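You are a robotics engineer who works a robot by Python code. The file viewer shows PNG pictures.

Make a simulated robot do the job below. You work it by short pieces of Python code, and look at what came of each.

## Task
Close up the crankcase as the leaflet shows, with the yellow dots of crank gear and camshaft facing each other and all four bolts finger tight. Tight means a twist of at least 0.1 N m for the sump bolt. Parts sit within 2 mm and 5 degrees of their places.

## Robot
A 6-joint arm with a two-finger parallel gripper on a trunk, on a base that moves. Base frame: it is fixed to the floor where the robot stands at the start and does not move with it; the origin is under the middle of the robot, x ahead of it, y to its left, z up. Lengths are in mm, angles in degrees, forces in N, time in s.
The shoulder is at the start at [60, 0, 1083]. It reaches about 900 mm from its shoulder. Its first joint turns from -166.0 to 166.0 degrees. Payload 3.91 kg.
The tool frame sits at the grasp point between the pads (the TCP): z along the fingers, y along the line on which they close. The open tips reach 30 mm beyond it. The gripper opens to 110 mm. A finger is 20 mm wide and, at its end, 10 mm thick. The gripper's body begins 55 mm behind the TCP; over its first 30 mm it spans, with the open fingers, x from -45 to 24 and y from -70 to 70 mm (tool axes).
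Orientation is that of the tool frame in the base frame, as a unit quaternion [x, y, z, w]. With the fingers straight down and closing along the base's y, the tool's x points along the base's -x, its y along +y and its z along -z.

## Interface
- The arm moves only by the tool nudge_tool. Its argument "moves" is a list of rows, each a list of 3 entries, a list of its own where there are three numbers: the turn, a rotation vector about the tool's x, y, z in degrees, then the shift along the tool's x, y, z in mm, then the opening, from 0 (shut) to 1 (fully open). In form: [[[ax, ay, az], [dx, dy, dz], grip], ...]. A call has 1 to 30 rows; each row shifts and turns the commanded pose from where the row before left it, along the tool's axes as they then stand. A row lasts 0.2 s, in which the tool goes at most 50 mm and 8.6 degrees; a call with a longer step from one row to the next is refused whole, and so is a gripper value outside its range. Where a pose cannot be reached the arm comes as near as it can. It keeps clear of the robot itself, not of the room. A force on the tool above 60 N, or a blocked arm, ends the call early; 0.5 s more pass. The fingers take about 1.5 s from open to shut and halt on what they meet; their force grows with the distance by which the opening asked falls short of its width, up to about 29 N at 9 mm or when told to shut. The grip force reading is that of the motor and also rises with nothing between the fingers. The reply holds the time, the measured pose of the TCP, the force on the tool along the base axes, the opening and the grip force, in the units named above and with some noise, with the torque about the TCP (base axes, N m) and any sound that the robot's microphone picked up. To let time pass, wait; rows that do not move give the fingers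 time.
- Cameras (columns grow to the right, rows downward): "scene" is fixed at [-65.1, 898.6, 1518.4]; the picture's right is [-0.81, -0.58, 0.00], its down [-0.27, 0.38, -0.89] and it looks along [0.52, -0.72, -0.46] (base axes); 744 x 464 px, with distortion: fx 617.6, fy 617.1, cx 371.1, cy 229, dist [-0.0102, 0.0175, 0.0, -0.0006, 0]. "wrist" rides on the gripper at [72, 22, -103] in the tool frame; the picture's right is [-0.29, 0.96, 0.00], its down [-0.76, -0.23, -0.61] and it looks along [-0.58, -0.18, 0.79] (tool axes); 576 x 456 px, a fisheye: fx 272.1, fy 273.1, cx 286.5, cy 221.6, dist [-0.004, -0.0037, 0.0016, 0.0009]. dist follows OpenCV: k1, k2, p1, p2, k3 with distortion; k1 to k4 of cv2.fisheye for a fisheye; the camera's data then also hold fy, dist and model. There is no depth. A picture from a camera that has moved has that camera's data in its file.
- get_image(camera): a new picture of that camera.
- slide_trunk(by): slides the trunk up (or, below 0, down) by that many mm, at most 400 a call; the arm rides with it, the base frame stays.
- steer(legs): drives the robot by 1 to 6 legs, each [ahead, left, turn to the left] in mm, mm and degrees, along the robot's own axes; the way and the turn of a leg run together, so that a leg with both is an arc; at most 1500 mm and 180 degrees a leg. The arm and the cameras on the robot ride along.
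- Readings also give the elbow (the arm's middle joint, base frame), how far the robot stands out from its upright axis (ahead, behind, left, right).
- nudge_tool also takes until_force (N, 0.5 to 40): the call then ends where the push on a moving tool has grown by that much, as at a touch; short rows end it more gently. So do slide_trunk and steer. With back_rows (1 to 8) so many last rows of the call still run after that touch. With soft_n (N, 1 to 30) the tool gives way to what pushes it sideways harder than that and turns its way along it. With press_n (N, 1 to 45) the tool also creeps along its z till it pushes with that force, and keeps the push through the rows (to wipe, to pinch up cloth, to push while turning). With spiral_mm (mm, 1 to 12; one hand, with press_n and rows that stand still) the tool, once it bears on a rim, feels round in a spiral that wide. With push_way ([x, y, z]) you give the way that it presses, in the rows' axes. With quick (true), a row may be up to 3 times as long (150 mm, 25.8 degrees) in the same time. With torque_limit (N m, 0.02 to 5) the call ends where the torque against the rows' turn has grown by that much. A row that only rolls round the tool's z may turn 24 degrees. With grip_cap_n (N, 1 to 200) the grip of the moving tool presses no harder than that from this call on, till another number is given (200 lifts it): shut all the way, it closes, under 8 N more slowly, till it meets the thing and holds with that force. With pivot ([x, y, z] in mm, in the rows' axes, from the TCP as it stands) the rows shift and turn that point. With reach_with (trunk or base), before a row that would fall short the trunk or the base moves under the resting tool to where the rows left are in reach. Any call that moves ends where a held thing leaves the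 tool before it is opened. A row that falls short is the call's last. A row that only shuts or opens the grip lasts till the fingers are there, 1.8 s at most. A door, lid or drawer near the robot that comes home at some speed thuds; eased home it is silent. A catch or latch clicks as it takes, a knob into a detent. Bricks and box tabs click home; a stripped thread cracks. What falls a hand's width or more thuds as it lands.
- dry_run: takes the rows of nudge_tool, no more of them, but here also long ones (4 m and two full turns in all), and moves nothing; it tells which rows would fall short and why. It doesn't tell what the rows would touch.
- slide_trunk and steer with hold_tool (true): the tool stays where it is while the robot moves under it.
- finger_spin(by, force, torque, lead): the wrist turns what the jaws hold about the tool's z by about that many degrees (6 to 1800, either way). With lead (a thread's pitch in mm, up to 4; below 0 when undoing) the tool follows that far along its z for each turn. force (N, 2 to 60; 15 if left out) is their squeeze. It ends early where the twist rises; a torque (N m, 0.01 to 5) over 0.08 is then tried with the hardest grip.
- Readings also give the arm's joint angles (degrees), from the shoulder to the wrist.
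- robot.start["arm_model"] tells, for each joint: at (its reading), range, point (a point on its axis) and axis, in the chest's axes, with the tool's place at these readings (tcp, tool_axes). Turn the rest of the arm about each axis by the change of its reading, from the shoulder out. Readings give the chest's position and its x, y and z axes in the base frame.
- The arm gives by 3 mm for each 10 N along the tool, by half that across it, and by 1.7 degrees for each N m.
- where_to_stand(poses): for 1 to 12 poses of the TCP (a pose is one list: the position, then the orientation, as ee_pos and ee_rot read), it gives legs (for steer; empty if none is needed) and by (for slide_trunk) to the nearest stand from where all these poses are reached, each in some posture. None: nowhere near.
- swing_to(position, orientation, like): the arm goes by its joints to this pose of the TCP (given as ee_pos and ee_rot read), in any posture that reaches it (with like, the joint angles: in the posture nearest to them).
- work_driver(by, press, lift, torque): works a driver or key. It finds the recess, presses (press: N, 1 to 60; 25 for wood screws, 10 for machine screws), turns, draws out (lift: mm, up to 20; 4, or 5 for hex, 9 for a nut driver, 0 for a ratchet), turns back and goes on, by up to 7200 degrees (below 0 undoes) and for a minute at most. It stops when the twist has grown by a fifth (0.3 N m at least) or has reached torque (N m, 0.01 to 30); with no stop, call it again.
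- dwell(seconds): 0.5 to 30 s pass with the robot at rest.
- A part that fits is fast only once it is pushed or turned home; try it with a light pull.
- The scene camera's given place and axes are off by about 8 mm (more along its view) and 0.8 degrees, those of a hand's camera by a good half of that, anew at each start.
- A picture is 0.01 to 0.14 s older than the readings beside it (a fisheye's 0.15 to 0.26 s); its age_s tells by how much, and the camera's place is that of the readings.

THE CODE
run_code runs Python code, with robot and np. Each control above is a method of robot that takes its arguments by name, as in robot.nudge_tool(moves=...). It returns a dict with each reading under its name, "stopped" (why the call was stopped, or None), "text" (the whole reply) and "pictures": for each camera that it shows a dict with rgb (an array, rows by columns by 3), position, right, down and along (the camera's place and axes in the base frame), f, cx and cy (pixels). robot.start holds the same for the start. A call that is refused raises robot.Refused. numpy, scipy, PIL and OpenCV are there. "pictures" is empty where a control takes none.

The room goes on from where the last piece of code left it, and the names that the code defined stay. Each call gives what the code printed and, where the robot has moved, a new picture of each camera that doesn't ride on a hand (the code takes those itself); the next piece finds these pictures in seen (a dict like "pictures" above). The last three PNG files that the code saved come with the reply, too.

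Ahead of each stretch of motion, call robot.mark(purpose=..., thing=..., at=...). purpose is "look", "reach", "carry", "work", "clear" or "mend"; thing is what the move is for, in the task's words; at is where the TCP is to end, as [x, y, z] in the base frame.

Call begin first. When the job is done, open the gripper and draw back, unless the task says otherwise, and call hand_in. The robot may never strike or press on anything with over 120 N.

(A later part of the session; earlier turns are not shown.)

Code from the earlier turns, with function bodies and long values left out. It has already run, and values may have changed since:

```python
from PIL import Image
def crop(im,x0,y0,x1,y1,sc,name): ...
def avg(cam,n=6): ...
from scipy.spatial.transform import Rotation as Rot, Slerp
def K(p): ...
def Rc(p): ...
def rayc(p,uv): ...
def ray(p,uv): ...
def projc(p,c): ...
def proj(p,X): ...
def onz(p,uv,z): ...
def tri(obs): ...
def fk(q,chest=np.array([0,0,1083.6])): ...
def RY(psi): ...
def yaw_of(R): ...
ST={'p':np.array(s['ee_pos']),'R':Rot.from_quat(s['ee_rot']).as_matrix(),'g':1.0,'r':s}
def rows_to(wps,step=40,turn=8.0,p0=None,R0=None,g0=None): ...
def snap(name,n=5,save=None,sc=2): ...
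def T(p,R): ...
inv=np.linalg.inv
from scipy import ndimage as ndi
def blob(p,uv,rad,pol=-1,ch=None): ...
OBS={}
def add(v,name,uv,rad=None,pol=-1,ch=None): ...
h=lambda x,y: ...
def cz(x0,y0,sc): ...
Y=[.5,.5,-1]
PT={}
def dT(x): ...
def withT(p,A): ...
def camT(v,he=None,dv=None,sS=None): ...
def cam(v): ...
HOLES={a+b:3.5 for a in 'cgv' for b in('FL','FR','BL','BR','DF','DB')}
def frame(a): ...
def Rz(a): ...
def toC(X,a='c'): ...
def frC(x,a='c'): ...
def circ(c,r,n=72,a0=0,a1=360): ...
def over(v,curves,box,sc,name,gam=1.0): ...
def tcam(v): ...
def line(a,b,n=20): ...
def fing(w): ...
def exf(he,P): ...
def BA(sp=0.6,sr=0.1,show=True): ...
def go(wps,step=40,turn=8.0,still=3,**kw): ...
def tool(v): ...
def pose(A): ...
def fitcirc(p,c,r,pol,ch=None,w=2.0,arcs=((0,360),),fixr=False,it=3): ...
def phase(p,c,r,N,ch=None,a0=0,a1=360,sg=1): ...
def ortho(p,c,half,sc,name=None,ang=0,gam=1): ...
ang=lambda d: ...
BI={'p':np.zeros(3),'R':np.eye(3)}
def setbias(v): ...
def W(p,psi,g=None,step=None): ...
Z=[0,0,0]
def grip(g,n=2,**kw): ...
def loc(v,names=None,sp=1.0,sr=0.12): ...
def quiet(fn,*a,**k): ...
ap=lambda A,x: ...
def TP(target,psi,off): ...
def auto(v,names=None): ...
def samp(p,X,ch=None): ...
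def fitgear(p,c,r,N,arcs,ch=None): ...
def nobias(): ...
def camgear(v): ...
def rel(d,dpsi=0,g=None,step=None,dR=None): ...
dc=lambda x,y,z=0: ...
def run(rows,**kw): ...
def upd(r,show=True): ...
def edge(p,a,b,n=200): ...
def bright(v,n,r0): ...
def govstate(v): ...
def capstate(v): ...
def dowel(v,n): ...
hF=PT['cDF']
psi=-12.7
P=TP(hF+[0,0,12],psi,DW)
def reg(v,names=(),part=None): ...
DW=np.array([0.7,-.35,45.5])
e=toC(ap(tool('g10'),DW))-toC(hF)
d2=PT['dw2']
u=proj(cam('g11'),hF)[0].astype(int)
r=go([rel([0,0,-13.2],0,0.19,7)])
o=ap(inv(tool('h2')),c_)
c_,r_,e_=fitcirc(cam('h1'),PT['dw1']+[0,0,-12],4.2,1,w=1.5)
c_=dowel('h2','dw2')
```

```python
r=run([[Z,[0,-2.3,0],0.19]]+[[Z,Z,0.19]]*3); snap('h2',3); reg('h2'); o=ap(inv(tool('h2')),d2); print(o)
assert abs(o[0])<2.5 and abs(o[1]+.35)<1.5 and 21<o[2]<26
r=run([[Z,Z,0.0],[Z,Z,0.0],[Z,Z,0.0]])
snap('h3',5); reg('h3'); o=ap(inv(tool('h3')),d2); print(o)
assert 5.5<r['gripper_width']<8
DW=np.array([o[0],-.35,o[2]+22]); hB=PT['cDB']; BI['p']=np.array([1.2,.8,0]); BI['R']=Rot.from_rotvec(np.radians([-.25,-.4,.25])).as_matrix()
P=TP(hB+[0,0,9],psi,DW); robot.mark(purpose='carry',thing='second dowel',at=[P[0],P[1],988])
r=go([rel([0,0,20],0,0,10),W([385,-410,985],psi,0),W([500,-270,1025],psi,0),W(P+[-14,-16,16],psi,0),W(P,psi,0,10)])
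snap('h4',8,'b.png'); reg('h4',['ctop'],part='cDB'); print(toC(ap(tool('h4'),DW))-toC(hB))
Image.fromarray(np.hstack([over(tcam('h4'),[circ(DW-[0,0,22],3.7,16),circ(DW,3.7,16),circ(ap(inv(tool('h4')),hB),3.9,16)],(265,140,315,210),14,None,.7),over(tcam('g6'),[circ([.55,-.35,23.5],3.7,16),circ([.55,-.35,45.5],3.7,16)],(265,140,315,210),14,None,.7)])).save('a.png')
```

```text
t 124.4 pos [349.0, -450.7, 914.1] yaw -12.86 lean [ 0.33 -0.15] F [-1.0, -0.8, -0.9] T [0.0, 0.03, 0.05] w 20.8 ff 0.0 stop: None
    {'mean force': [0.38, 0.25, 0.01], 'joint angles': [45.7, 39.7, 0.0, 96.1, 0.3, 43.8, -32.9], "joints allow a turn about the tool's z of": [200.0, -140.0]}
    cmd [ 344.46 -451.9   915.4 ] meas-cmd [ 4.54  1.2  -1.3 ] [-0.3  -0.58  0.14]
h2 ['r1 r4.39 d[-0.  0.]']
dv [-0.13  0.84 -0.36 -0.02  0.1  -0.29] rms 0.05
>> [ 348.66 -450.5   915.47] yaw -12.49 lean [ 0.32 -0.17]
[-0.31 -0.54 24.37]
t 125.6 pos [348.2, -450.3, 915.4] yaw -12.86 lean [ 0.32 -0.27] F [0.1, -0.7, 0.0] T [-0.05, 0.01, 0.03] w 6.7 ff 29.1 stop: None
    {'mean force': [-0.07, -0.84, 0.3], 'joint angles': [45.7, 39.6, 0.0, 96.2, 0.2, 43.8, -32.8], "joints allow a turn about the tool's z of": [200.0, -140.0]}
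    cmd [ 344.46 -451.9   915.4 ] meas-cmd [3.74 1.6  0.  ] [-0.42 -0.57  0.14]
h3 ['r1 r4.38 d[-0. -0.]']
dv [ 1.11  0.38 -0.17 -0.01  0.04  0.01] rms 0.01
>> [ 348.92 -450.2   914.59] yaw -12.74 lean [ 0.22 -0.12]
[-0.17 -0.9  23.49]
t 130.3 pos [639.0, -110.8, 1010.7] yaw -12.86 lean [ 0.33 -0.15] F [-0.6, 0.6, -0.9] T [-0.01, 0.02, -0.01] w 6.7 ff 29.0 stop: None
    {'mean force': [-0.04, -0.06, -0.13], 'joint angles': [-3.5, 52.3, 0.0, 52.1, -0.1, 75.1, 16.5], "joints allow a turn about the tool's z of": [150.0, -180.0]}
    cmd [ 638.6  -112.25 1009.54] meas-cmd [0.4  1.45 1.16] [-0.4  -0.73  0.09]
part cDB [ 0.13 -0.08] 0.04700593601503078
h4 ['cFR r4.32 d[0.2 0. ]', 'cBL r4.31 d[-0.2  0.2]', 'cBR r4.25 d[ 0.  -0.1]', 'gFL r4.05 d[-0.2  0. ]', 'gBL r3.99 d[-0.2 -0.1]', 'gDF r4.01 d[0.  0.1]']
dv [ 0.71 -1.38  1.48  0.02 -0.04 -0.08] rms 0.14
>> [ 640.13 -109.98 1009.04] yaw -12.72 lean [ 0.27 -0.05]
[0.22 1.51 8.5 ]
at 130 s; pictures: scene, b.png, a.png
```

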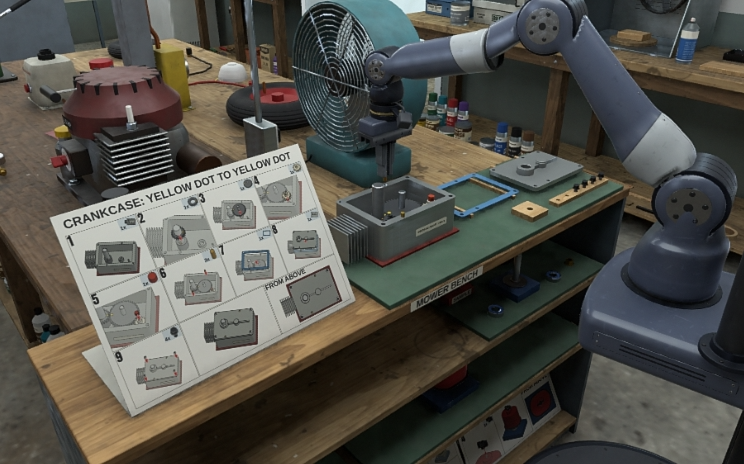

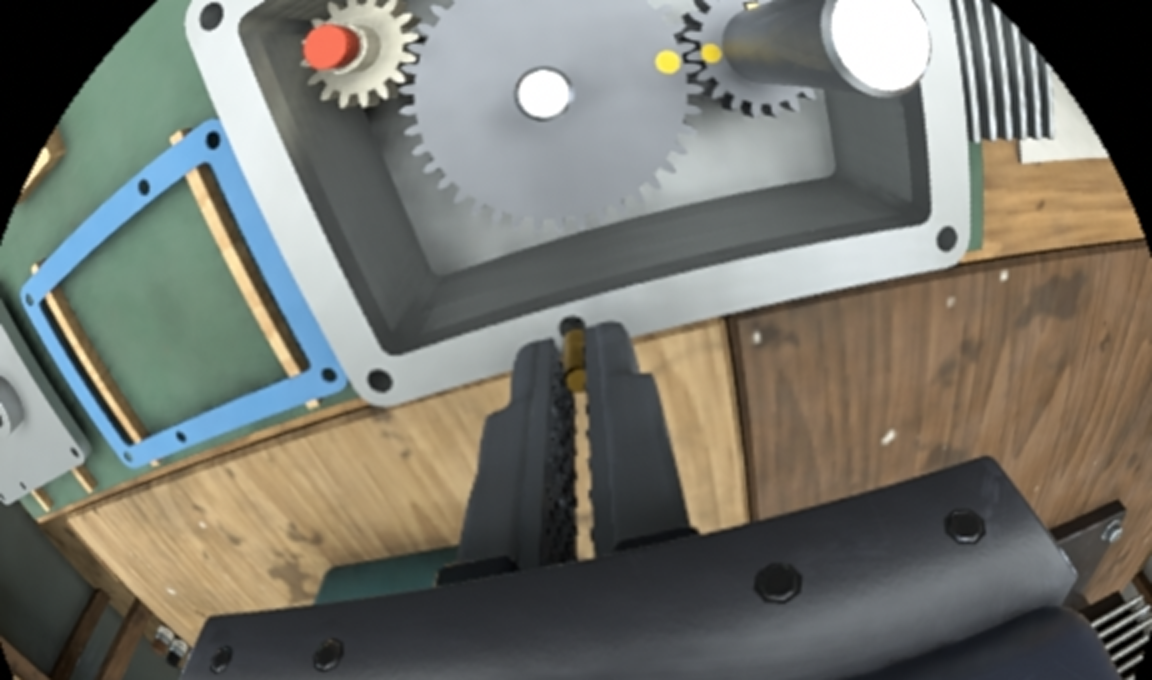

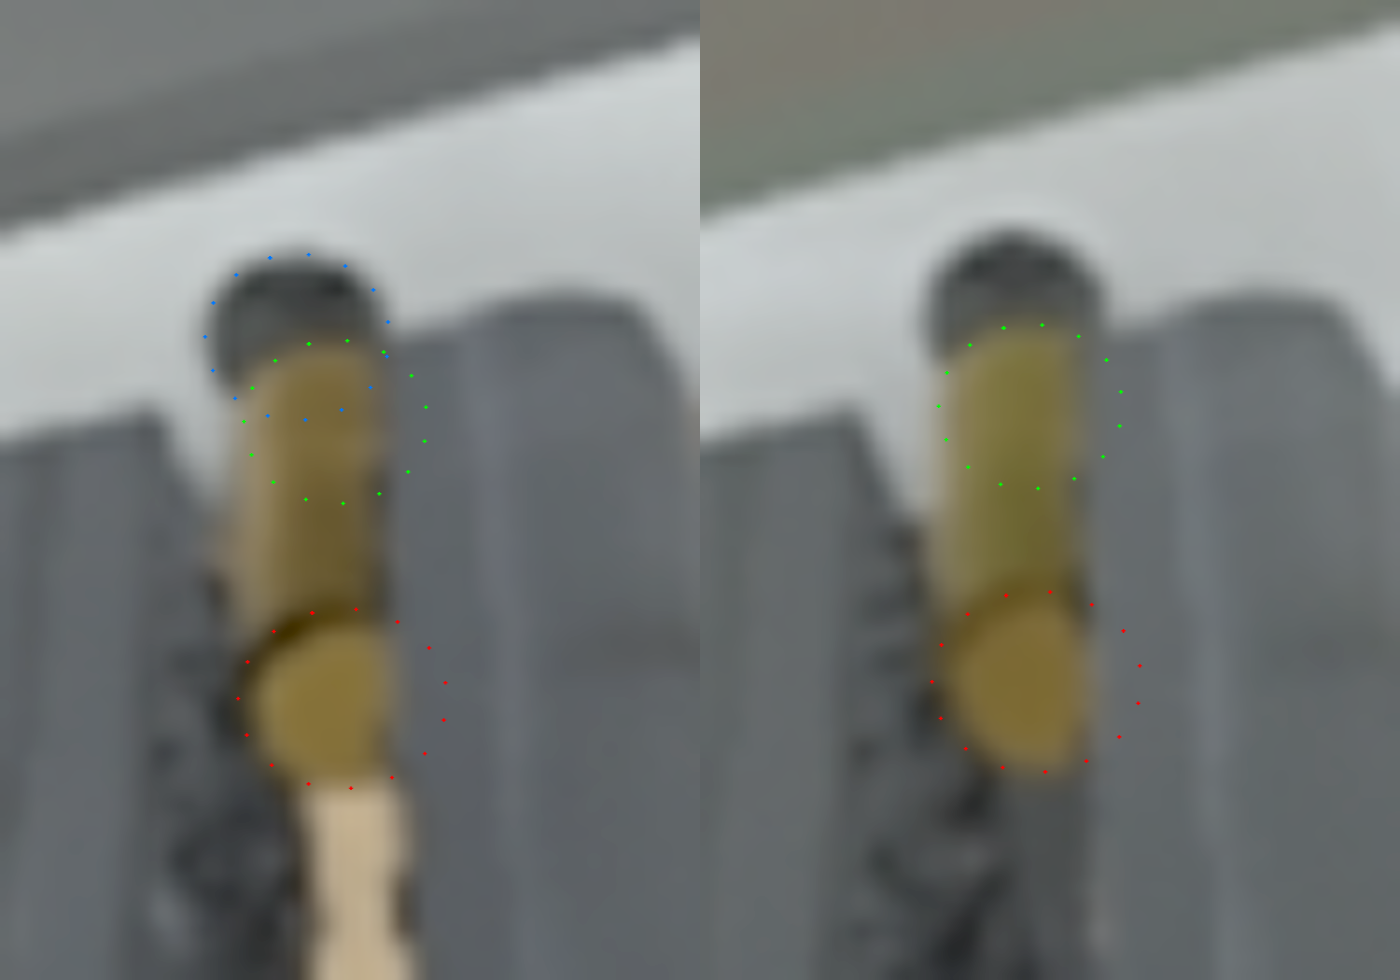

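```python
def align(tag,tip,target,zs,part=None,names=(),tol=.7,gain=.75,v0=None,g=0):
    v=v0; e=ap(tool(v),tip)-target
    for i,z in enumerate(zs):
        if i and np.hypot(*e[:2])<tol: break
        r=go([rel([-e[0]*gain,-e[1]*gain,z-e[2]],0,g,4)]); v=tag+str(i); snap(v,4); quiet(reg,v,names,part); e=ap(tool(v),tip)-target; print('>> err',e,pose(tool(v)),[n for a,n in OBS if a==v])
    return e,v
e,v=align('h5',DW,hB,(3.5,2.2,1.6),'cDB',['ctop'],v0='h4')
assert np.hypot(*e[:2])<1.0
r=go([rel([-e[0]*.6,-e[1]*.6,-1],0,0,1.5),rel([-e[0]*.6,-e[1]*.6,-e[2]-18],0,0,2)],until_force=7)
snap('h6',4); reg('h6',['ctop']); print(toC(ap(tool('h6'),DW))-toC(hB))
```

```text
t 131.4 pos [637.6, -111.6, 1004.9] yaw -12.74 lean [ 0.22 -0.14] F [0.0, 0.4, 0.4] T [-0.01, -0.01, 0.02] w 6.7 ff 29.1 stop: None
    {'mean force': [0.21, -0.08, -0.32], 'joint angles': [-3.4, 52.5, 0.0, 52.7, -0.1, 74.4, 16.4], "joints allow a turn about the tool's z of": [150.0, -180.0]}
    cmd [ 638.19 -113.33 1004.54] meas-cmd [-0.59  1.73  0.36] [-0.39 -0.61  0.21]
>> err [-0.7  -0.44  4.62] [ 638.91 -111.84 1005.16] yaw -12.72 lean [ 0.25 -0.07] ['cFR', 'cBL', 'cBR', 'gFL', 'gBL', 'gDF', 'gFR', 'ctop', 'cDB']
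t 132.3 pos [639.5, -111.3, 1002.5] yaw -12.74 lean [ 0.22 -0.14] F [-0.5, -0.8, 0.1] T [-0.01, 0.01, -0.01] w 6.7 ff 28.9 stop: None
    {'mean force': [-0.11, -0.05, -0.24], 'joint angles': [-3.5, 52.9, 0.0, 52.6, -0.1, 74.2, 16.5], "joints allow a turn about the tool's z of": [150.0, -180.0]}
    cmd [ 638.72 -112.99 1002.12] meas-cmd [0.78 1.69 0.38] [-0.39 -0.61  0.21]
>> err [0.57 0.14 1.75] [ 640.14 -111.25 1002.29] yaw -12.75 lean [ 0.28 -0.08] ['cFR', 'cBL', 'cBR', 'gFL', 'gBL', 'gDF', 'ctop', 'cDB']
t 135.0 pos [639.0, -112.0, 987.3] yaw -12.74 lean [ 0.23 -0.03] F [-0.3, 1.1, 0.8] T [0.01, 0.04, -0.02] w 6.7 ff 28.9 stop: stopped in row 11: the force on the tool changed by as much as was asked; the commanded pose now lies on the row's line, as far along as the tool got
    {'joint angles': [-3.4, 53.7, 0.0, 53.6, -0.1, 72.4, 16.4], "joints allow a turn about the tool's z of": [150.0, -180.0]}
    cmd [ 638.38 -113.08  987.3 ] meas-cmd [0.62 1.08 0.  ] [-0.28 -0.63  0.21]
h6 ['cFR r4.35 d[0.2 0. ]', 'cBL r4.32 d[-0.1  0.1]', 'cBR r4.27 d[-0.  -0.2]', 'gDF r3.97 d[-0.3  0. ]']
dv [-0.08  0.38  0.79  0.    0.05  0.03] rms 0.17
>> [ 639.46 -111.7   987.94] yaw -12.76 lean [ 0.18 -0.04]
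[ -0.13  -0.31 -12.6 ]
at 135 s; pictures: scene
```

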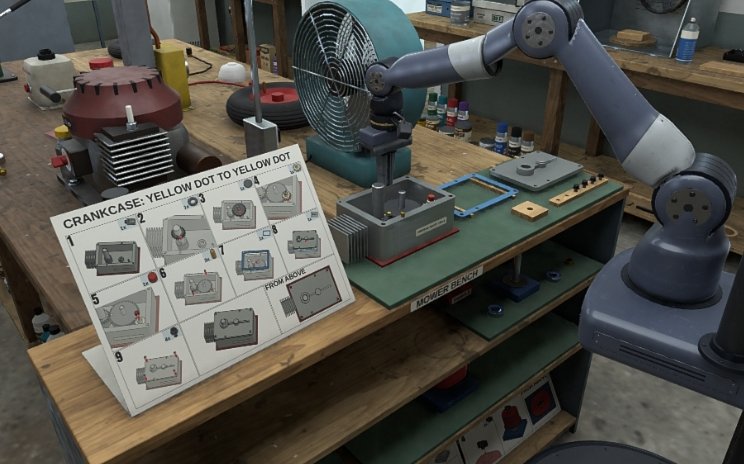

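```python
robot.mark(purpose='work',thing='second dowel',at=[639,-112,988])
r=run([[Z,[0,0,2.2],0]]*3+[[Z,Z,0]]*3); snap('h7',3); quiet(reg,'h7'); e=toC(ap(tool('h7'),DW))-toC(hB); print(e)
robot.mark(purpose='clear',thing='second dowel',at=[639,-112,1015])
r=run([[Z,[0,0,-6],0],[Z,Z,0.19]]); HOLES.pop('cDB',None)
gc,ga=frame('g'); print(gc,ga)
print('strip',[toC(edge(cam(v),frC([x0,-10,0],'g'),frC([x1,-10,0],'g')),'g')[0] for v in('a2','g2') for x0,x1 in((-80,-70),(-64,-54))])
Pg=frC([-67,-8,26.5],'g'); psi=ga-90; nobias(); BI['p']=np.array([2,-1.5,0]); BI['R']=Rot.from_rotvec(np.radians([-.15,-.2,.3])).as_matrix()
robot.mark(purpose='reach',thing='gasket',at=Pg.tolist())
r=go([rel([0,0,32],0,0.19,16),W([540,-250,1010],-75,0.32),W(Pg+[4,6,55],psi+3,0.32),W(Pg+[0,0,20],psi,0.32,15)])
snap('i1',8,'a.png'); reg('i1'); print(toC(tool('i1')[:3,3],'g'))
```

```text
t 136.3 pos [638.8, -111.8, 987.2] yaw -12.86 lean [ 0.66 -0.3 ] F [-0.6, -1.5, 14.0] T [-0.07, 0.03, -0.01] w 6.7 ff 28.8 stop: None
    {'mean force': [-1.08, -1.41, 13.49], 'joint angles': [-3.5, 53.7, 0.0, 53.7, -0.3, 71.9, 16.6], "joints allow a turn about the tool's z of": [150.0, -180.0]}
    cmd [ 638.33 -113.05  980.7 ] meas-cmd [0.47 1.25 6.5 ] [-0.56 -1.06  0.09]
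[  0.03  -0.14 -12.77]
t 137.4 pos [640.4, -111.7, 987.5] yaw -12.86 lean [-0.13 -0.1 ] F [0.7, 0.0, 0.3] T [-0.01, 0.01, 0.01] w 20.5 ff 0.1 stop: None
    {'joint angles': [-3.4, 54.1, 0.0, 53.0, -0.1, 73.0, 16.4], "joints allow a turn about the tool's z of": [150.0, -180.0]}
    cmd [ 638.37 -113.08  986.7 ] meas-cmd [2.03 1.38 0.8 ] [-0.35 -0.27  0.09]
[ 543.8  -322.17  881.26] -13.392460575659598
strip [np.float64(-75.32663316582915), np.float64(-58.52261306532661), np.float64(-75.12562814070354), np.float64(-58.974874371859315)]
t 142.3 pos [477.7, -312.2, 926.5] yaw -103.32 lean [ 0.3 -0.2] F [0.0, 0.3, -0.3] T [-0.03, 0.01, 0.01] w 35.6 ff 0.0 stop: None
    {'mean force': [-0.01, 0.13, -0.15], 'joint angles': [21.2, 41.8, 0.0, 88.9, -0.1, 48.9, 82.4], "joints allow a turn about the tool's z of": [90.0, -250.0]}
    cmd [ 474.77 -312.93  927.76] meas-cmd [ 2.93  0.73 -1.26] [-0.35 -0.5   0.37]
i1 ['gDF r4.30 d[-0. -0.]', 'gDB r4.25 d[0. 0.]']
dv [-0.41 -0.01  0.61 -0.01 -0.12  0.15] rms 0.04
>> [ 477.67 -312.75  926.47] yaw -103.45 lean [ 0.36 -0.09]
[-66.52  -6.15  45.21]
at 142 s; pictures: scene, a.png
```

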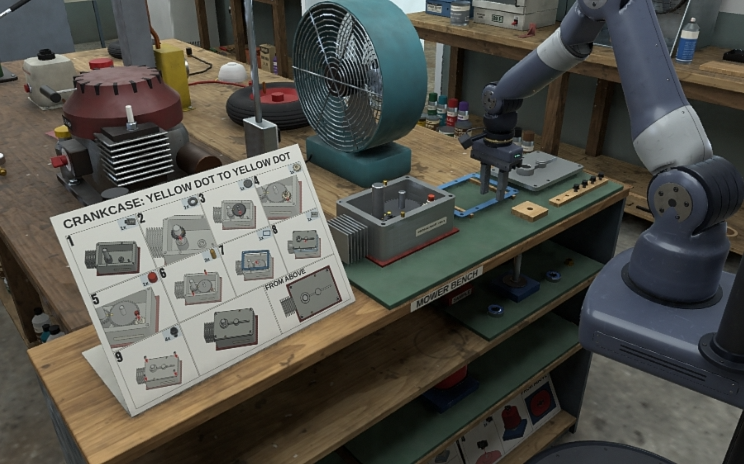

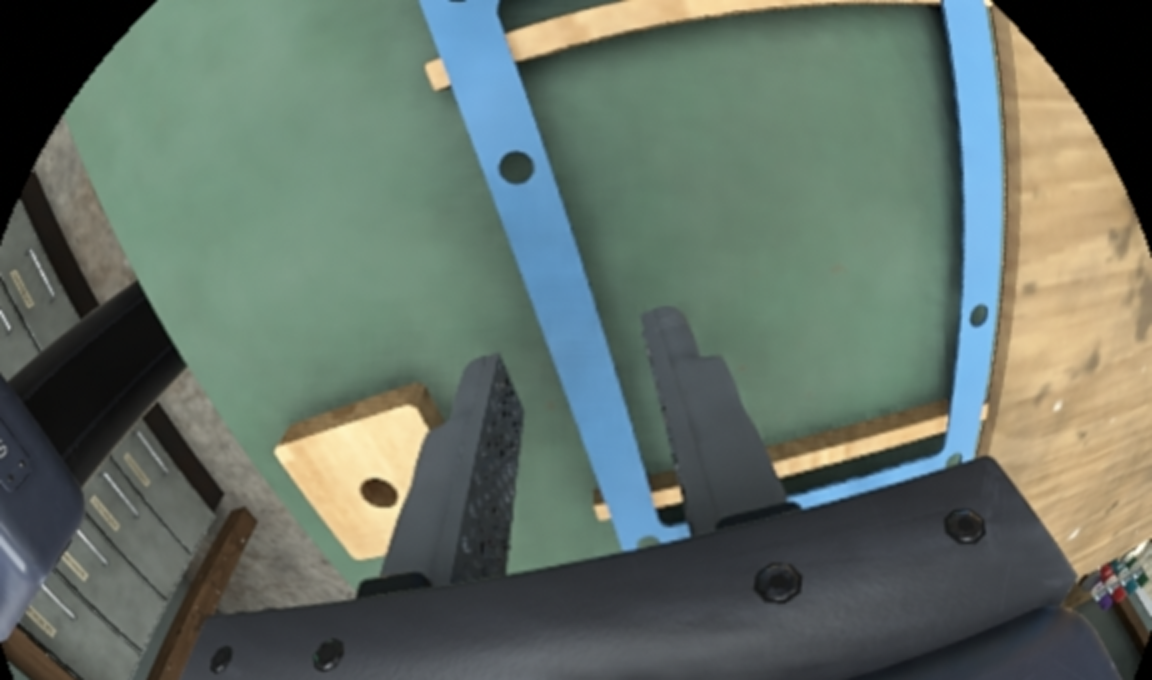

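```python
for k in('FL','FR','BL','BR','DF','DB'): HOLES['g'+k]=4.2
r=go([rel([-.1,0,-18.6],0,0.28,7)]); snap('i2',5); reg('i2'); o=toC(tool('i2')[:3,3],'g'); print(o)
```

```text
t 143.5 pos [478.3, -313.2, 908.6] yaw -103.32 lean [ 0.3 -0.2] F [-0.2, 0.2, -0.7] T [-0.02, -0.01, -0.02] w 30.6 ff 0.2 stop: None
    {'mean force': [-0.03, 0.23, -0.17], 'joint angles': [21.1, 44.0, 0.0, 89.2, -0.1, 46.4, 82.5], "joints allow a turn about the tool's z of": [90.0, -250.0]}
    cmd [ 474.67 -312.93  909.16] meas-cmd [ 3.63 -0.27 -0.56] [-0.35 -0.5   0.37]
i2 ['gDF r4.29 d[-0. -0.]', 'gDB r4.28 d[0. 0.]']
dv [ 0.61  0.04  0.82 -0.01 -0.05  0.09] rms 0.02
>> [ 478.81 -312.8   907.13] yaw -103.42 lean [ 0.26 -0.2 ]
[-65.4   -5.93  25.87]
at 144 s; pictures: scene
```

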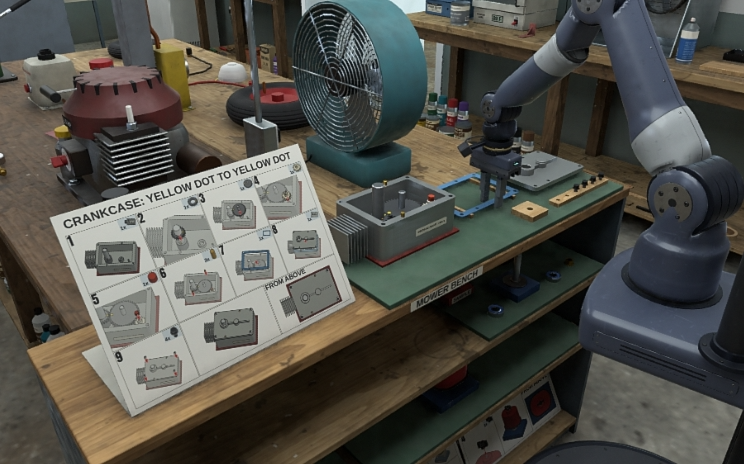

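```python
r=run([[Z,[0,-1.0,-.7],0.28],[Z,Z,0.0],[Z,Z,0.0],[Z,Z,0.0]]); snap('i3',6); reg('i3'); print(toC(tool('i3')[:3,3],'g'))
GH={k:ap(inv(tool('i3')),PT['g'+k]) for k in('FL','FR','BL','BR','DF','DB')}; print(GH)
assert 13<r['gripper_width']<17
robot.mark(purpose='carry',thing='gasket',at=frC([-67,-6,32]).tolist())
r=go([rel([0,0,10],0,0,5),rel([0,0,60],0,0,17)]); snap('i4',6,'a.png')
for v in('i3','i4'): print([fitcirc(tcam(v),GH[k],4.25,0,[-1,0,1],w=1.5) for k in('DF','DB')])
```

```text
t 144.8 pos [477.3, -312.5, 909.5] yaw -103.32 lean [ 0.28 -0.36] F [-0.2, 0.1, 0.4] T [0.15, -0.03, 0.02] w 14.7 ff 29.2 stop: None
    {'mean force': [-0.04, -0.26, 1.27], 'joint angles': [21.2, 43.7, 0.0, 89.5, -0.1, 46.5, 82.4], "joints allow a turn about the tool's z of": [90.0, -250.0]}
    cmd [ 473.7  -312.7   909.87] meas-cmd [ 3.6   0.2  -0.37] [-0.51 -0.48  0.37]
i3 ['gDF r4.28 d[-0. -0.]', 'gDB r4.25 d[0. 0.]']
dv [ 0.19  0.41  1.13 -0.03 -0.1   0.19] rms 0.04
>> [ 477.08 -312.97  908.76] yaw -103.40 lean [ 0.22 -0.22]
[-67.04  -6.51  27.49]
{'FL': array([101.53,   2.03,  27.21]), 'FR': array([-88.24,   2.03,  27.77]), 'BL': array([101.61, 131.7 ,  27.78]), 'BR': array([-88.5 , 131.9 ,  28.39]), 'DF': array([51.58,  0.02, 27.33]), 'DB': array([-23.62, 133.83,  28.12])}
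t 146.5 pos [475.4, -311.3, 969.6] yaw -103.32 lean [ 0.21 -0.27] F [-0.2, -0.2, 0.4] T [0.0, 0.02, 0.01] w 14.7 ff 28.7 stop: None
    {'mean force': [0.04, 0.05, 0.02], 'joint angles': [21.2, 37.0, 0.0, 87.8, -0.1, 55.0, 82.4], "joints allow a turn about the tool's z of": [90.0, -250.0]}
    cmd [ 473.7  -312.7   969.87] meas-cmd [ 1.7   1.4  -0.27] [-0.42 -0.41  0.37]
[(array([51.57,  0.02, 27.33]), np.float64(4.181245396574813), np.float64(0.04718433978717229)), (array([-23.37, 133.56,  28.12]), np.float64(3.777867341799942), np.float64(0.10008678463237652))]
[(array([51.64,  0.02, 27.33]), np.float64(4.231181422518324), np.float64(0.04754246656427874)), (array([-23.1 , 133.32,  28.12]), np.float64(3.793544476963319), np.float64(0.09482079334975912))]
at 147 s; pictures: scene, a.png
```

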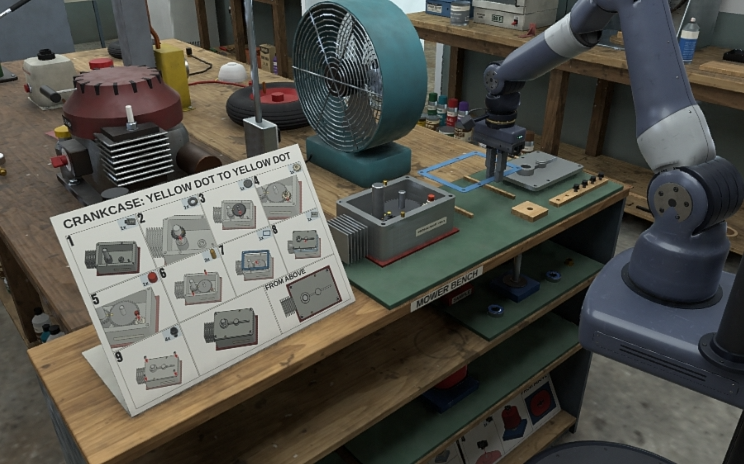

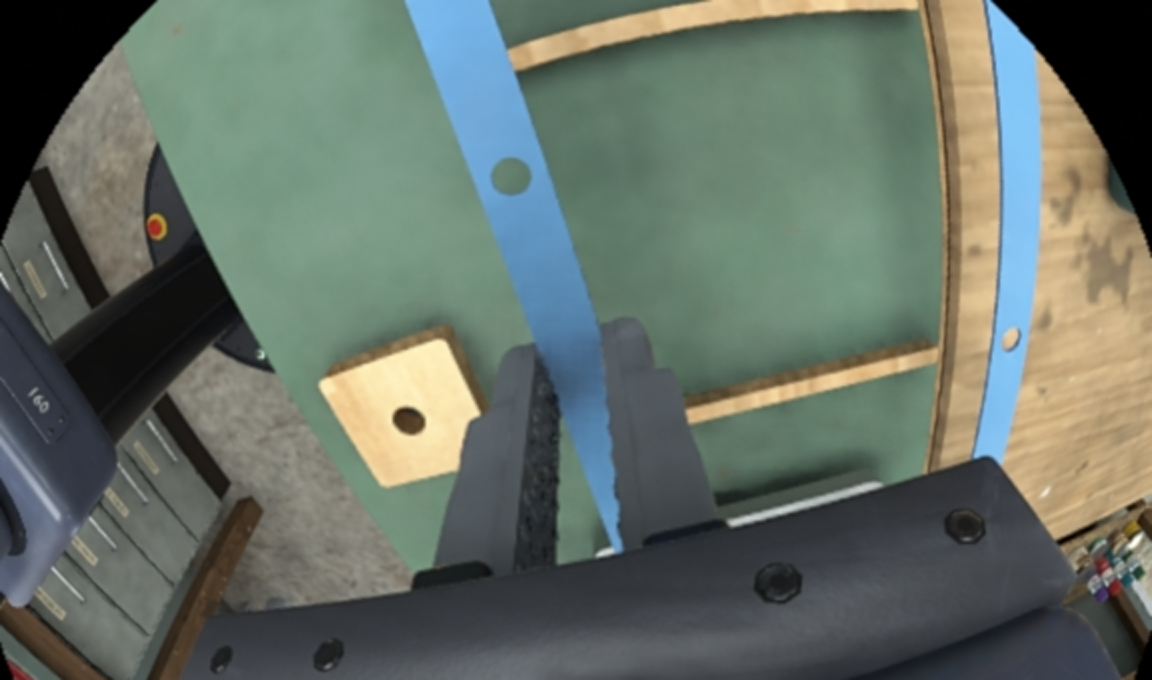

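```python
for k in('FL','FR','BL','BR','DF','DB'): HOLES.pop('g'+k)
LM={'ctop':(5.8,-1,None),'ktop':(11.2,-1,None),'capT':(6.3,-1,[1,0,0]),'dotC':(3.4,-1,Y),'dotK':(3.3,-1,Y)}
PT['ktop']=frC([0,50,46.5]); PT['dotC']=frC([0,20,-26]); PT['dotK']=frC([0,33.5,-26])
for n in('ktop','dotC','dotK','ctop'):
    r0,pol,ch=LM[n]; ob=[]
    for v in('d4','d7','e0','f4','g1','h4','e4','e8'):
        if n in('dotC','ctop') and v[0]=='d': continue
        u=proj(cam(v),PT[n])[0]
        if u[1]<5: continue
        c_,r_,e_=fitcirc(cam(v),PT[n],r0,pol,ch,w=1.2)
        if e_<.12 and abs(r_-r0)<.5: ob.append((cam(v),proj(cam(v),c_)[0])); print(n,v,round(r_,2),end='; ')
    X,e=tri(ob); print('\n',n,toC(X),e); PT[n]=X
an=frame('c')[1]; GH['DB'][2]+=.3
def fitpose(A,B):
    # tool pose (level gasket) putting tool points A on world points B
    A=np.array(A);B=np.array(B); R=Rot.align_vectors(B-B.mean(0),A-A.mean(0))[0].as_matrix(); return T(B.mean(0)-R@A.mean(0),R)
for k in('BL','BR'): GH[k][2]+=.3
ks=('FL','FR','BL','BR','DF','DB'); TG=fitpose([GH[k] for k in ks],[PT['c'+k] for k in ks]); print(pose(TG),[ap(TG,GH[k])-PT['c'+k] for k in ks])
BI['p']=np.array([1.5,1.2,0]); BI['R']=Rot.from_rotvec(np.radians([-.4,-.4,.3])).as_matrix(); P=TG[:3,3]; Rg=TG[:3,:3]
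r=go([W([482,-295,1045],Rg,0),W(P+[-4,-16,66],Rg,0),W(P+[0,0,52],Rg,0,14),W(P+[0,0,22],Rg,0,10)])
snap('i5',8,'a.png')
```

```text
ktop d4 11.14; ktop d7 11.2; ktop e0 11.13; ktop f4 11.18; ktop g1 11.23; ktop h4 11.08; 
 ktop [-0.04 49.95 47.09] [array([ 0.14, -0.03]), array([-0.5, -0.2]), array([ 0.05, -0.02]), array([-0.11,  0.12]), array([-0.03,  0.04]), array([ 0.18, -0.08])]
dotC e0 3.51; dotC f4 3.57; dotC g1 3.53; dotC h4 3.52; dotC e4 3.48; 
 dotC [ -0.04  19.89 -25.93] [array([0.  , 0.04]), array([-0.05,  0.03]), array([-0.02, -0.01]), array([-0.06, -0.02]), array([-0.06, -0.16])]
dotK d4 2.88; dotK d7 2.94; dotK e0 2.92; dotK f4 2.88; dotK g1 2.93; dotK h4 2.87; 
 dotK [ -0.15  33.57 -25.92] [array([0.02, 0.04]), array([-0.06, -0.06]), array([-0.01,  0.02]), array([0.01, 0.02]), array([ 0.06, -0.05]), array([-0.03,  0.06])]
ctop e0 5.84; ctop f4 5.92; ctop g1 5.9; ctop h4 5.88; ctop e4 5.87; ctop e8 5.88; 
 ctop [ -0.03 -16.62  11.91] [array([-0.03,  0.09]), array([ 0.01, -0.11]), array([0.  , 0.02]), array([ 0.01, -0.06]), array([0.07, 0.01]), array([ 0.05, -0.06])]
[514.33 -59.27 982.7 ] yaw -102.72 lean [ 0.28 -0.26] [array([ 0.15,  0.01, -0.01]), array([0.16, 0.16, 0.03]), array([-0.45, -0.03, -0.01]), array([ 0.1 , -0.14, -0.08]), array([ 0.12,  0.08, -0.02]), array([-0.08, -0.07,  0.09])]
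t 149.8 pos [513.6, -59.8, 1003.5] yaw -102.91 lean [ 0.48 -0.05] F [0.4, 0.6, -0.4] T [-0.01, 0.04, 0.01] w 14.7 ff 28.5 stop: None
    {'mean force': [0.0, -0.21, -0.54], 'joint angles': [-10.8, 35.7, 0.0, 82.8, -0.2, 61.0, 114.0], "joints allow a turn about the tool's z of": [50.0, -280.0]}
    cmd [ 512.83  -60.47 1004.7 ] meas-cmd [ 0.77  0.67 -1.2 ] [-0.19 -0.6   0.11]
at 150 s; pictures: scene, a.png
```

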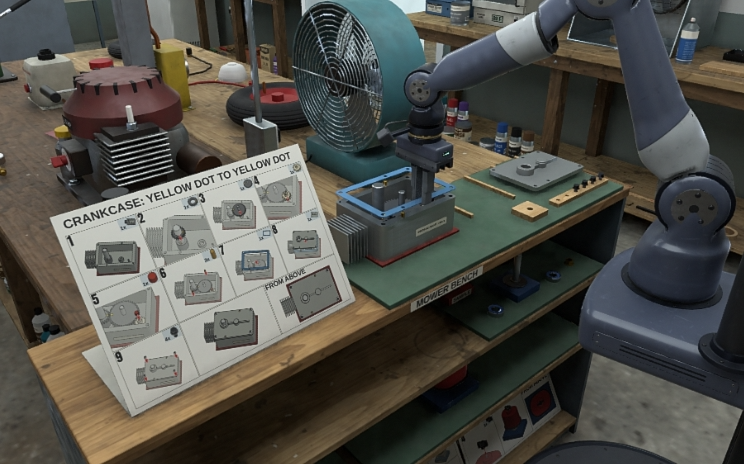

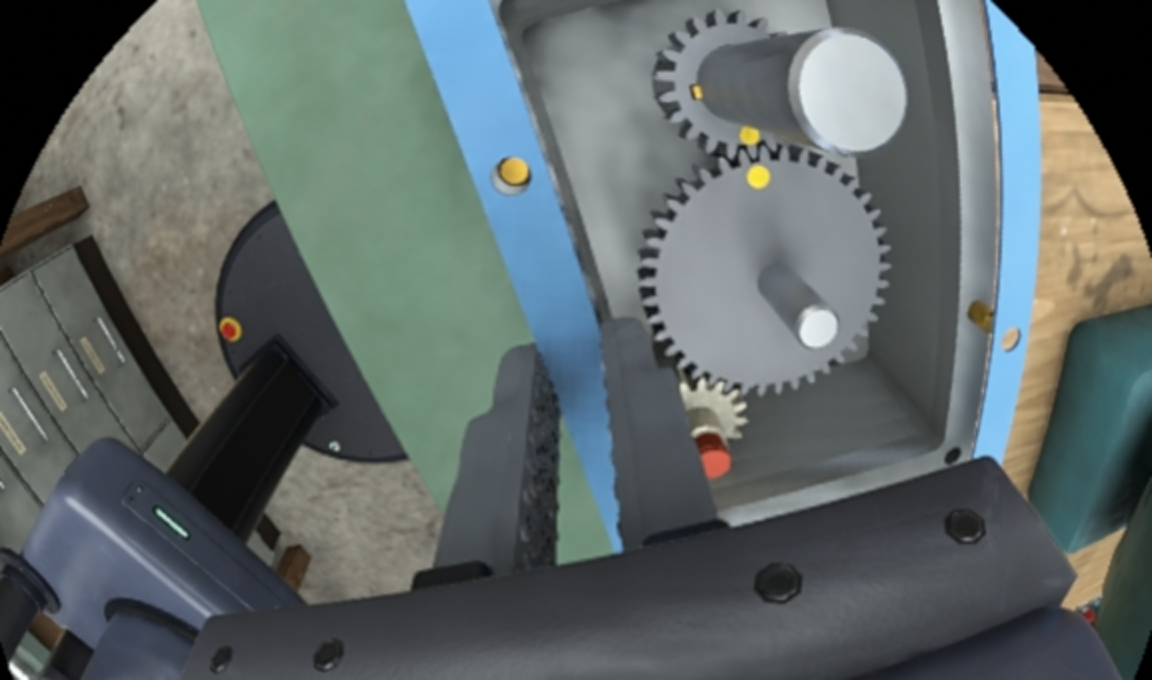

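```python
LM={'ctop':(5.87,-1,None),'ktop':(11.15,-1,None),'dotC':(3.52,-1,Y),'dotK':(2.9,-1,Y),'dtF':(3.0,-1,[1,0,0])}
PT['dtF']=PT['cDF']+[0,0,9.7]
def reg2(v,names):
    quiet(loc,v)
    for it in range(2):
        for n in names:
            r0,pol,ch=LM[n]; u=proj(cam(v),PT[n])[0]
            if not(5<u[1]<320 and 5<u[0]<570): continue
            c_,r_,e_=fitcirc(cam(v),PT[n],r0,pol,ch,w=1.6 if it==0 else 1.0)
            if e_<.12 and abs(r_-r0)<.35: OBS[(v,n)]=proj(cam(v),c_)[0]
        quiet(loc,v)
    l=[(n,np.round(proj(cam(v),PT[n])[0]-uv,1).tolist()) for (a,n),uv in OBS.items() if a==v]; print('>>',pose(tool(v)),l)
def gstate(v):
    reg2(v,LM); Tt=tool(v); e={k:ap(Tt,GH[k])-PT['c'+k] for k in ks}
    dy=ang(ap(Tt,GH['DB'])-ap(Tt,GH['DF']))-ang(PT['cDB']-PT['cDF'])
    print('DF',e['DF'],'DB',e['DB'],'yaw err %.2f'%dy,'z',[round(e[k][2],1) for k in ks[:4]],'in hand',[fitcirc(tcam(v),GH[k],4.25,0,[-1,0,1],w=1.5)[0][:2] for k in('DF','DB')]); return e,dy
e,dy=gstate('i5')
```

```text
>> [ 514.36  -59.19 1002.95] yaw -102.81 lean [ 0.44 -0.08] [('cBR', [-0.2, 0.0]), ('ctop', [0.0, 0.2]), ('ktop', [-0.1, -0.1]), ('dotC', [0.0, -0.1]), ('dotK', [0.0, -0.2]), ('dtF', [0.1, 0.2])]
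DF [ 0.3   0.23 20.43] DB [-0.05 -0.09 20.52] yaw err -0.17 z [np.float64(20.6), np.float64(19.9), np.float64(20.9), np.float64(20.1)] in hand [array([51.54, -0.09]), array([-23.35, 133.58])]
at 150 s; pictures: none, as the robot has not moved
```

```python
r=go([rel([-.1,-.05,-7.7],.12,0,4)]); snap('i6',5); e,dy=gstate('i6')
m=(e['DF']+e['DB'])/2
if np.hypot(*m[:2])>.6:
    r=go([rel([-m[0]*.7,-m[1]*.7,11.5-m[2]],0,0,4)]); snap('i7',5); e,dy=gstate('i7'); m=(e['DF']+e['DB'])/2
assert np.hypot(*m[:2])<.9
r=go([rel([-m[0]*.5,-m[1]*.5,-1],0,0,1.5),rel([-m[0]*.5,-m[1]*.5,4.8-m[2]],0,0,1.5)],until_force=4); snap('i8',6,'a.png'); e,dy=gstate('i8')
```

```text
t 150.9 pos [513.2, -59.3, 996.4] yaw -102.91 lean [ 0.32 -0.04] F [-0.1, 0.3, -0.4] T [0.02, 0.0, 0.01] w 14.7 ff 29.3 stop: None
    {'mean force': [0.13, 0.09, -0.06], 'joint angles': [-10.8, 36.3, 0.0, 83.4, -0.2, 59.8, 114.0], "joints allow a turn about the tool's z of": [50.0, -280.0]}
    cmd [512.73 -60.52 997.  ] meas-cmd [ 0.47  1.22 -0.6 ] [-0.18 -0.44 -0.01]
>> [513.55 -59.08 995.23] yaw -102.77 lean [ 0.47 -0.1 ] [('ctop', [-0.0, 0.2]), ('ktop', [-0.0, -0.1]), ('dotC', [-0.1, -0.0]), ('dotK', [0.0, -0.2]), ('dtF', [0.2, 0.1])]
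DF [-0.53  0.34 12.7 ] DB [-0.81  0.09 12.89] yaw err -0.14 z [np.float64(12.9), np.float64(12.3), np.float64(13.2), np.float64(12.5)] in hand [array([51.79,  0.84]), array([-23.43, 133.73])]
t 151.8 pos [513.6, -58.6, 995.7] yaw -102.91 lean [ 0.48 -0.05] F [-0.5, -0.1, 0.1] T [0.02, 0.01, -0.03] w 14.7 ff 28.9 stop: None
    {'mean force': [-0.21, -0.01, -0.36], 'joint angles': [-10.8, 36.6, 0.0, 83.2, -0.2, 59.8, 114.0], "joints allow a turn about the tool's z of": [50.0, -280.0]}
    cmd [513.2  -60.67 995.7 ] meas-cmd [ 0.4   2.07 -0.  ] [-0.19 -0.6  -0.01]
>> [514.76 -58.86 994.41] yaw -102.72 lean [ 0.41 -0.08] [('ctop', [-0.1, 0.2]), ('ktop', [-0.0, -0.1]), ('dotC', [-0.0, -0.1]), ('dotK', [0.0, -0.3]), ('dtF', [0.2, 0.2])]
DF [ 0.61  0.58 11.88] DB [ 0.42  0.44 11.92] yaw err -0.08 z [np.float64(12.1), np.float64(11.4), np.float64(12.3), np.float64(11.5)] in hand [array([51.42, -0.1 ]), array([-23.42, 133.63])]
t 153.8 pos [513.6, -58.5, 988.1] yaw -102.91 lean [ 0.32 -0.04] F [0.6, 0.6, -0.8] T [-0.04, 0.01, 0.0] w 14.7 ff 29.2 stop: None
    {'mean force': [0.19, -0.04, 0.01], 'joint angles': [-10.8, 37.1, 0.0, 83.6, -0.2, 58.8, 114.0], "joints allow a turn about the tool's z of": [50.0, -280.0]}
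    cmd [512.94 -60.92 988.6 ] meas-cmd [ 0.66  2.42 -0.5 ] [-0.18 -0.44 -0.01]
>> [514.21 -59.07 987.63] yaw -102.70 lean [ 0.43 -0.04] [('ktop', [-0.0, -0.1]), ('dotC', [-0.1, -0.0]), ('dotK', [0.1, -0.2]), ('dtF', [0.2, 0.1]), ('ctop', [-0.1, 0.2])]
DF [0.04 0.39 5.13] DB [-0.11  0.29  5.14] yaw err -0.07 z [np.float64(5.4), np.float64(4.6), np.float64(5.6), np.float64(4.7)] in hand [array([50.98, -0.48]), array([-23.92, 134.48])]
at 154 s; pictures: scene, a.png
```

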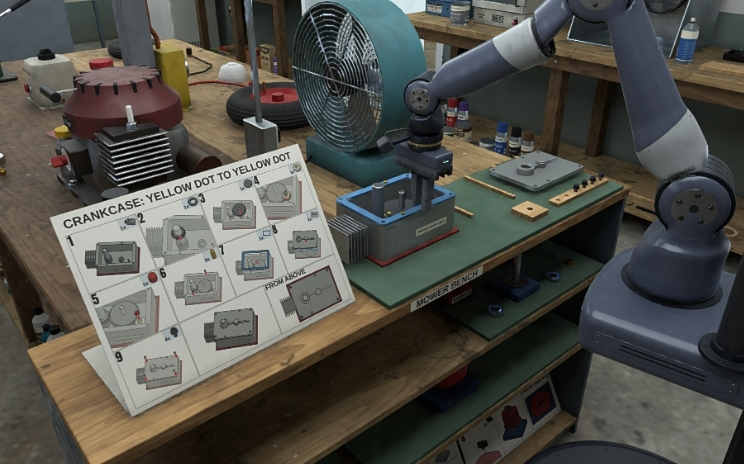

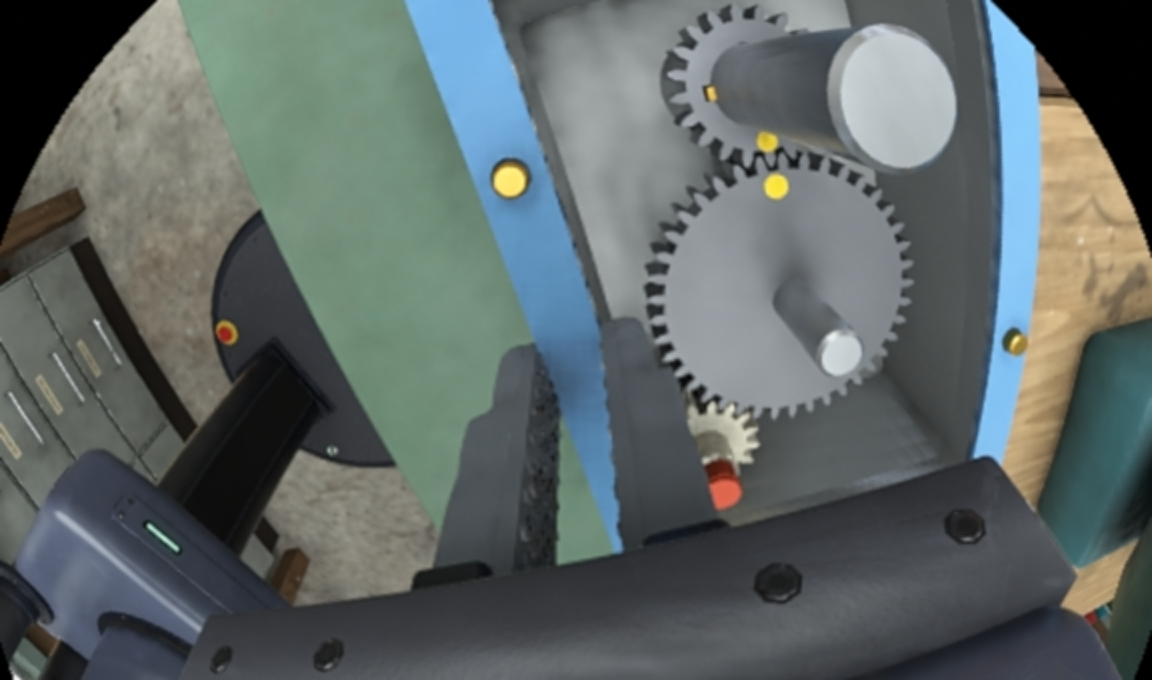

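```python
robot.mark(purpose='clear',thing='gasket',at=[514,-59,1020])
r=run([[Z,[0,0,.6],0],[Z,Z,0.24],[Z,Z,0.24]])
r=go([rel([0,0,34],0,0.24,14)]); snap('i9',8,'a.png'); reg2('i9',LM)
B_=[-1,0,1]
def edgec(p,a,b,ch,n=200):
    X=np.linspace(a,b,n); dv=np.abs(ndi.gaussian_filter1d(samp(p,X,ch),5,order=1,mode='nearest')); return X[np.argmax(dv)]
for y in(-70,0,70): print([toC(edgec(cam('i9'),frC([x0,y,1]),frC([x1,y,1]),B_))[0].round(2) for x0,x1 in((-81,-69),(53,65),(69,81))])
fv=lambda x:frC(x,'v')
cs=[circ(fv([0,50,14]),22,30),circ(fv([0,50,0]),22,30),circ(fv([0,50,14]),13,20),circ(fv([0,-16.4,12]),13,20),circ(fv([0,-16.4,0]),13,20),line(fv([-2.5,-80,8]),fv([-2.5,28,8]),30)]
over('d1',cs,(10,65,110,170),10,'b.png'); over('a1',cs,(260,200,400,265),10,'c.png');
```

```text
t 154.9 pos [514.7, -59.3, 988.3] yaw -102.91 lean [ 0.32 -0.04] F [1.3, -0.7, 0.3] T [-0.02, -0.02, -0.01] w 26.6 ff 0.0 stop: None
    {'mean force': [0.19, -0.71, 0.31], 'joint angles': [-10.8, 37.2, 0.0, 83.7, -0.2, 58.7, 114.0], "joints allow a turn about the tool's z of": [50.0, -280.0]}
    cmd [512.94 -60.92 988.  ] meas-cmd [1.76 1.62 0.3 ] [-0.18 -0.44 -0.01]
t 156.2 pos [514.6, -59.2, 1019.9] yaw -102.91 lean [ 0.32 -0.04] F [-0.2, 0.9, 0.2] T [0.0, 0.01, 0.03] w 26.6 ff 0.1 stop: None
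    {'mean force': [-0.05, -0.16, 0.03], 'joint angles': [-10.7, 34.4, 0.0, 81.6, -0.2, 63.6, 113.9], "joints allow a turn about the tool's z of": [50.0, -280.0]}
    cmd [ 512.94  -60.92 1022.  ] meas-cmd [ 1.66  1.72 -2.1 ] [-0.18 -0.44 -0.01]
>> [ 514.77  -60.02 1019.55] yaw -102.67 lean [0.38 0.07] [('cFR', [0.2, -0.3]), ('cBR', [-0.7, -0.1]), ('ctop', [0.1, 0.6]), ('ktop', [0.0, -0.4]), ('dotC', [0.1, 0.2]), ('dotK', [0.1, -0.1]), ('dtF', [-0.2, 0.1])]
[np.float64(-75.45), np.float64(57.94), np.float64(75.21)]
[np.float64(-75.21), np.float64(58.25), np.float64(74.79)]
[np.float64(-75.27), np.float64(58.25), np.float64(75.39)]
at 156 s; pictures: scene, a.png, b.png, c.png
```

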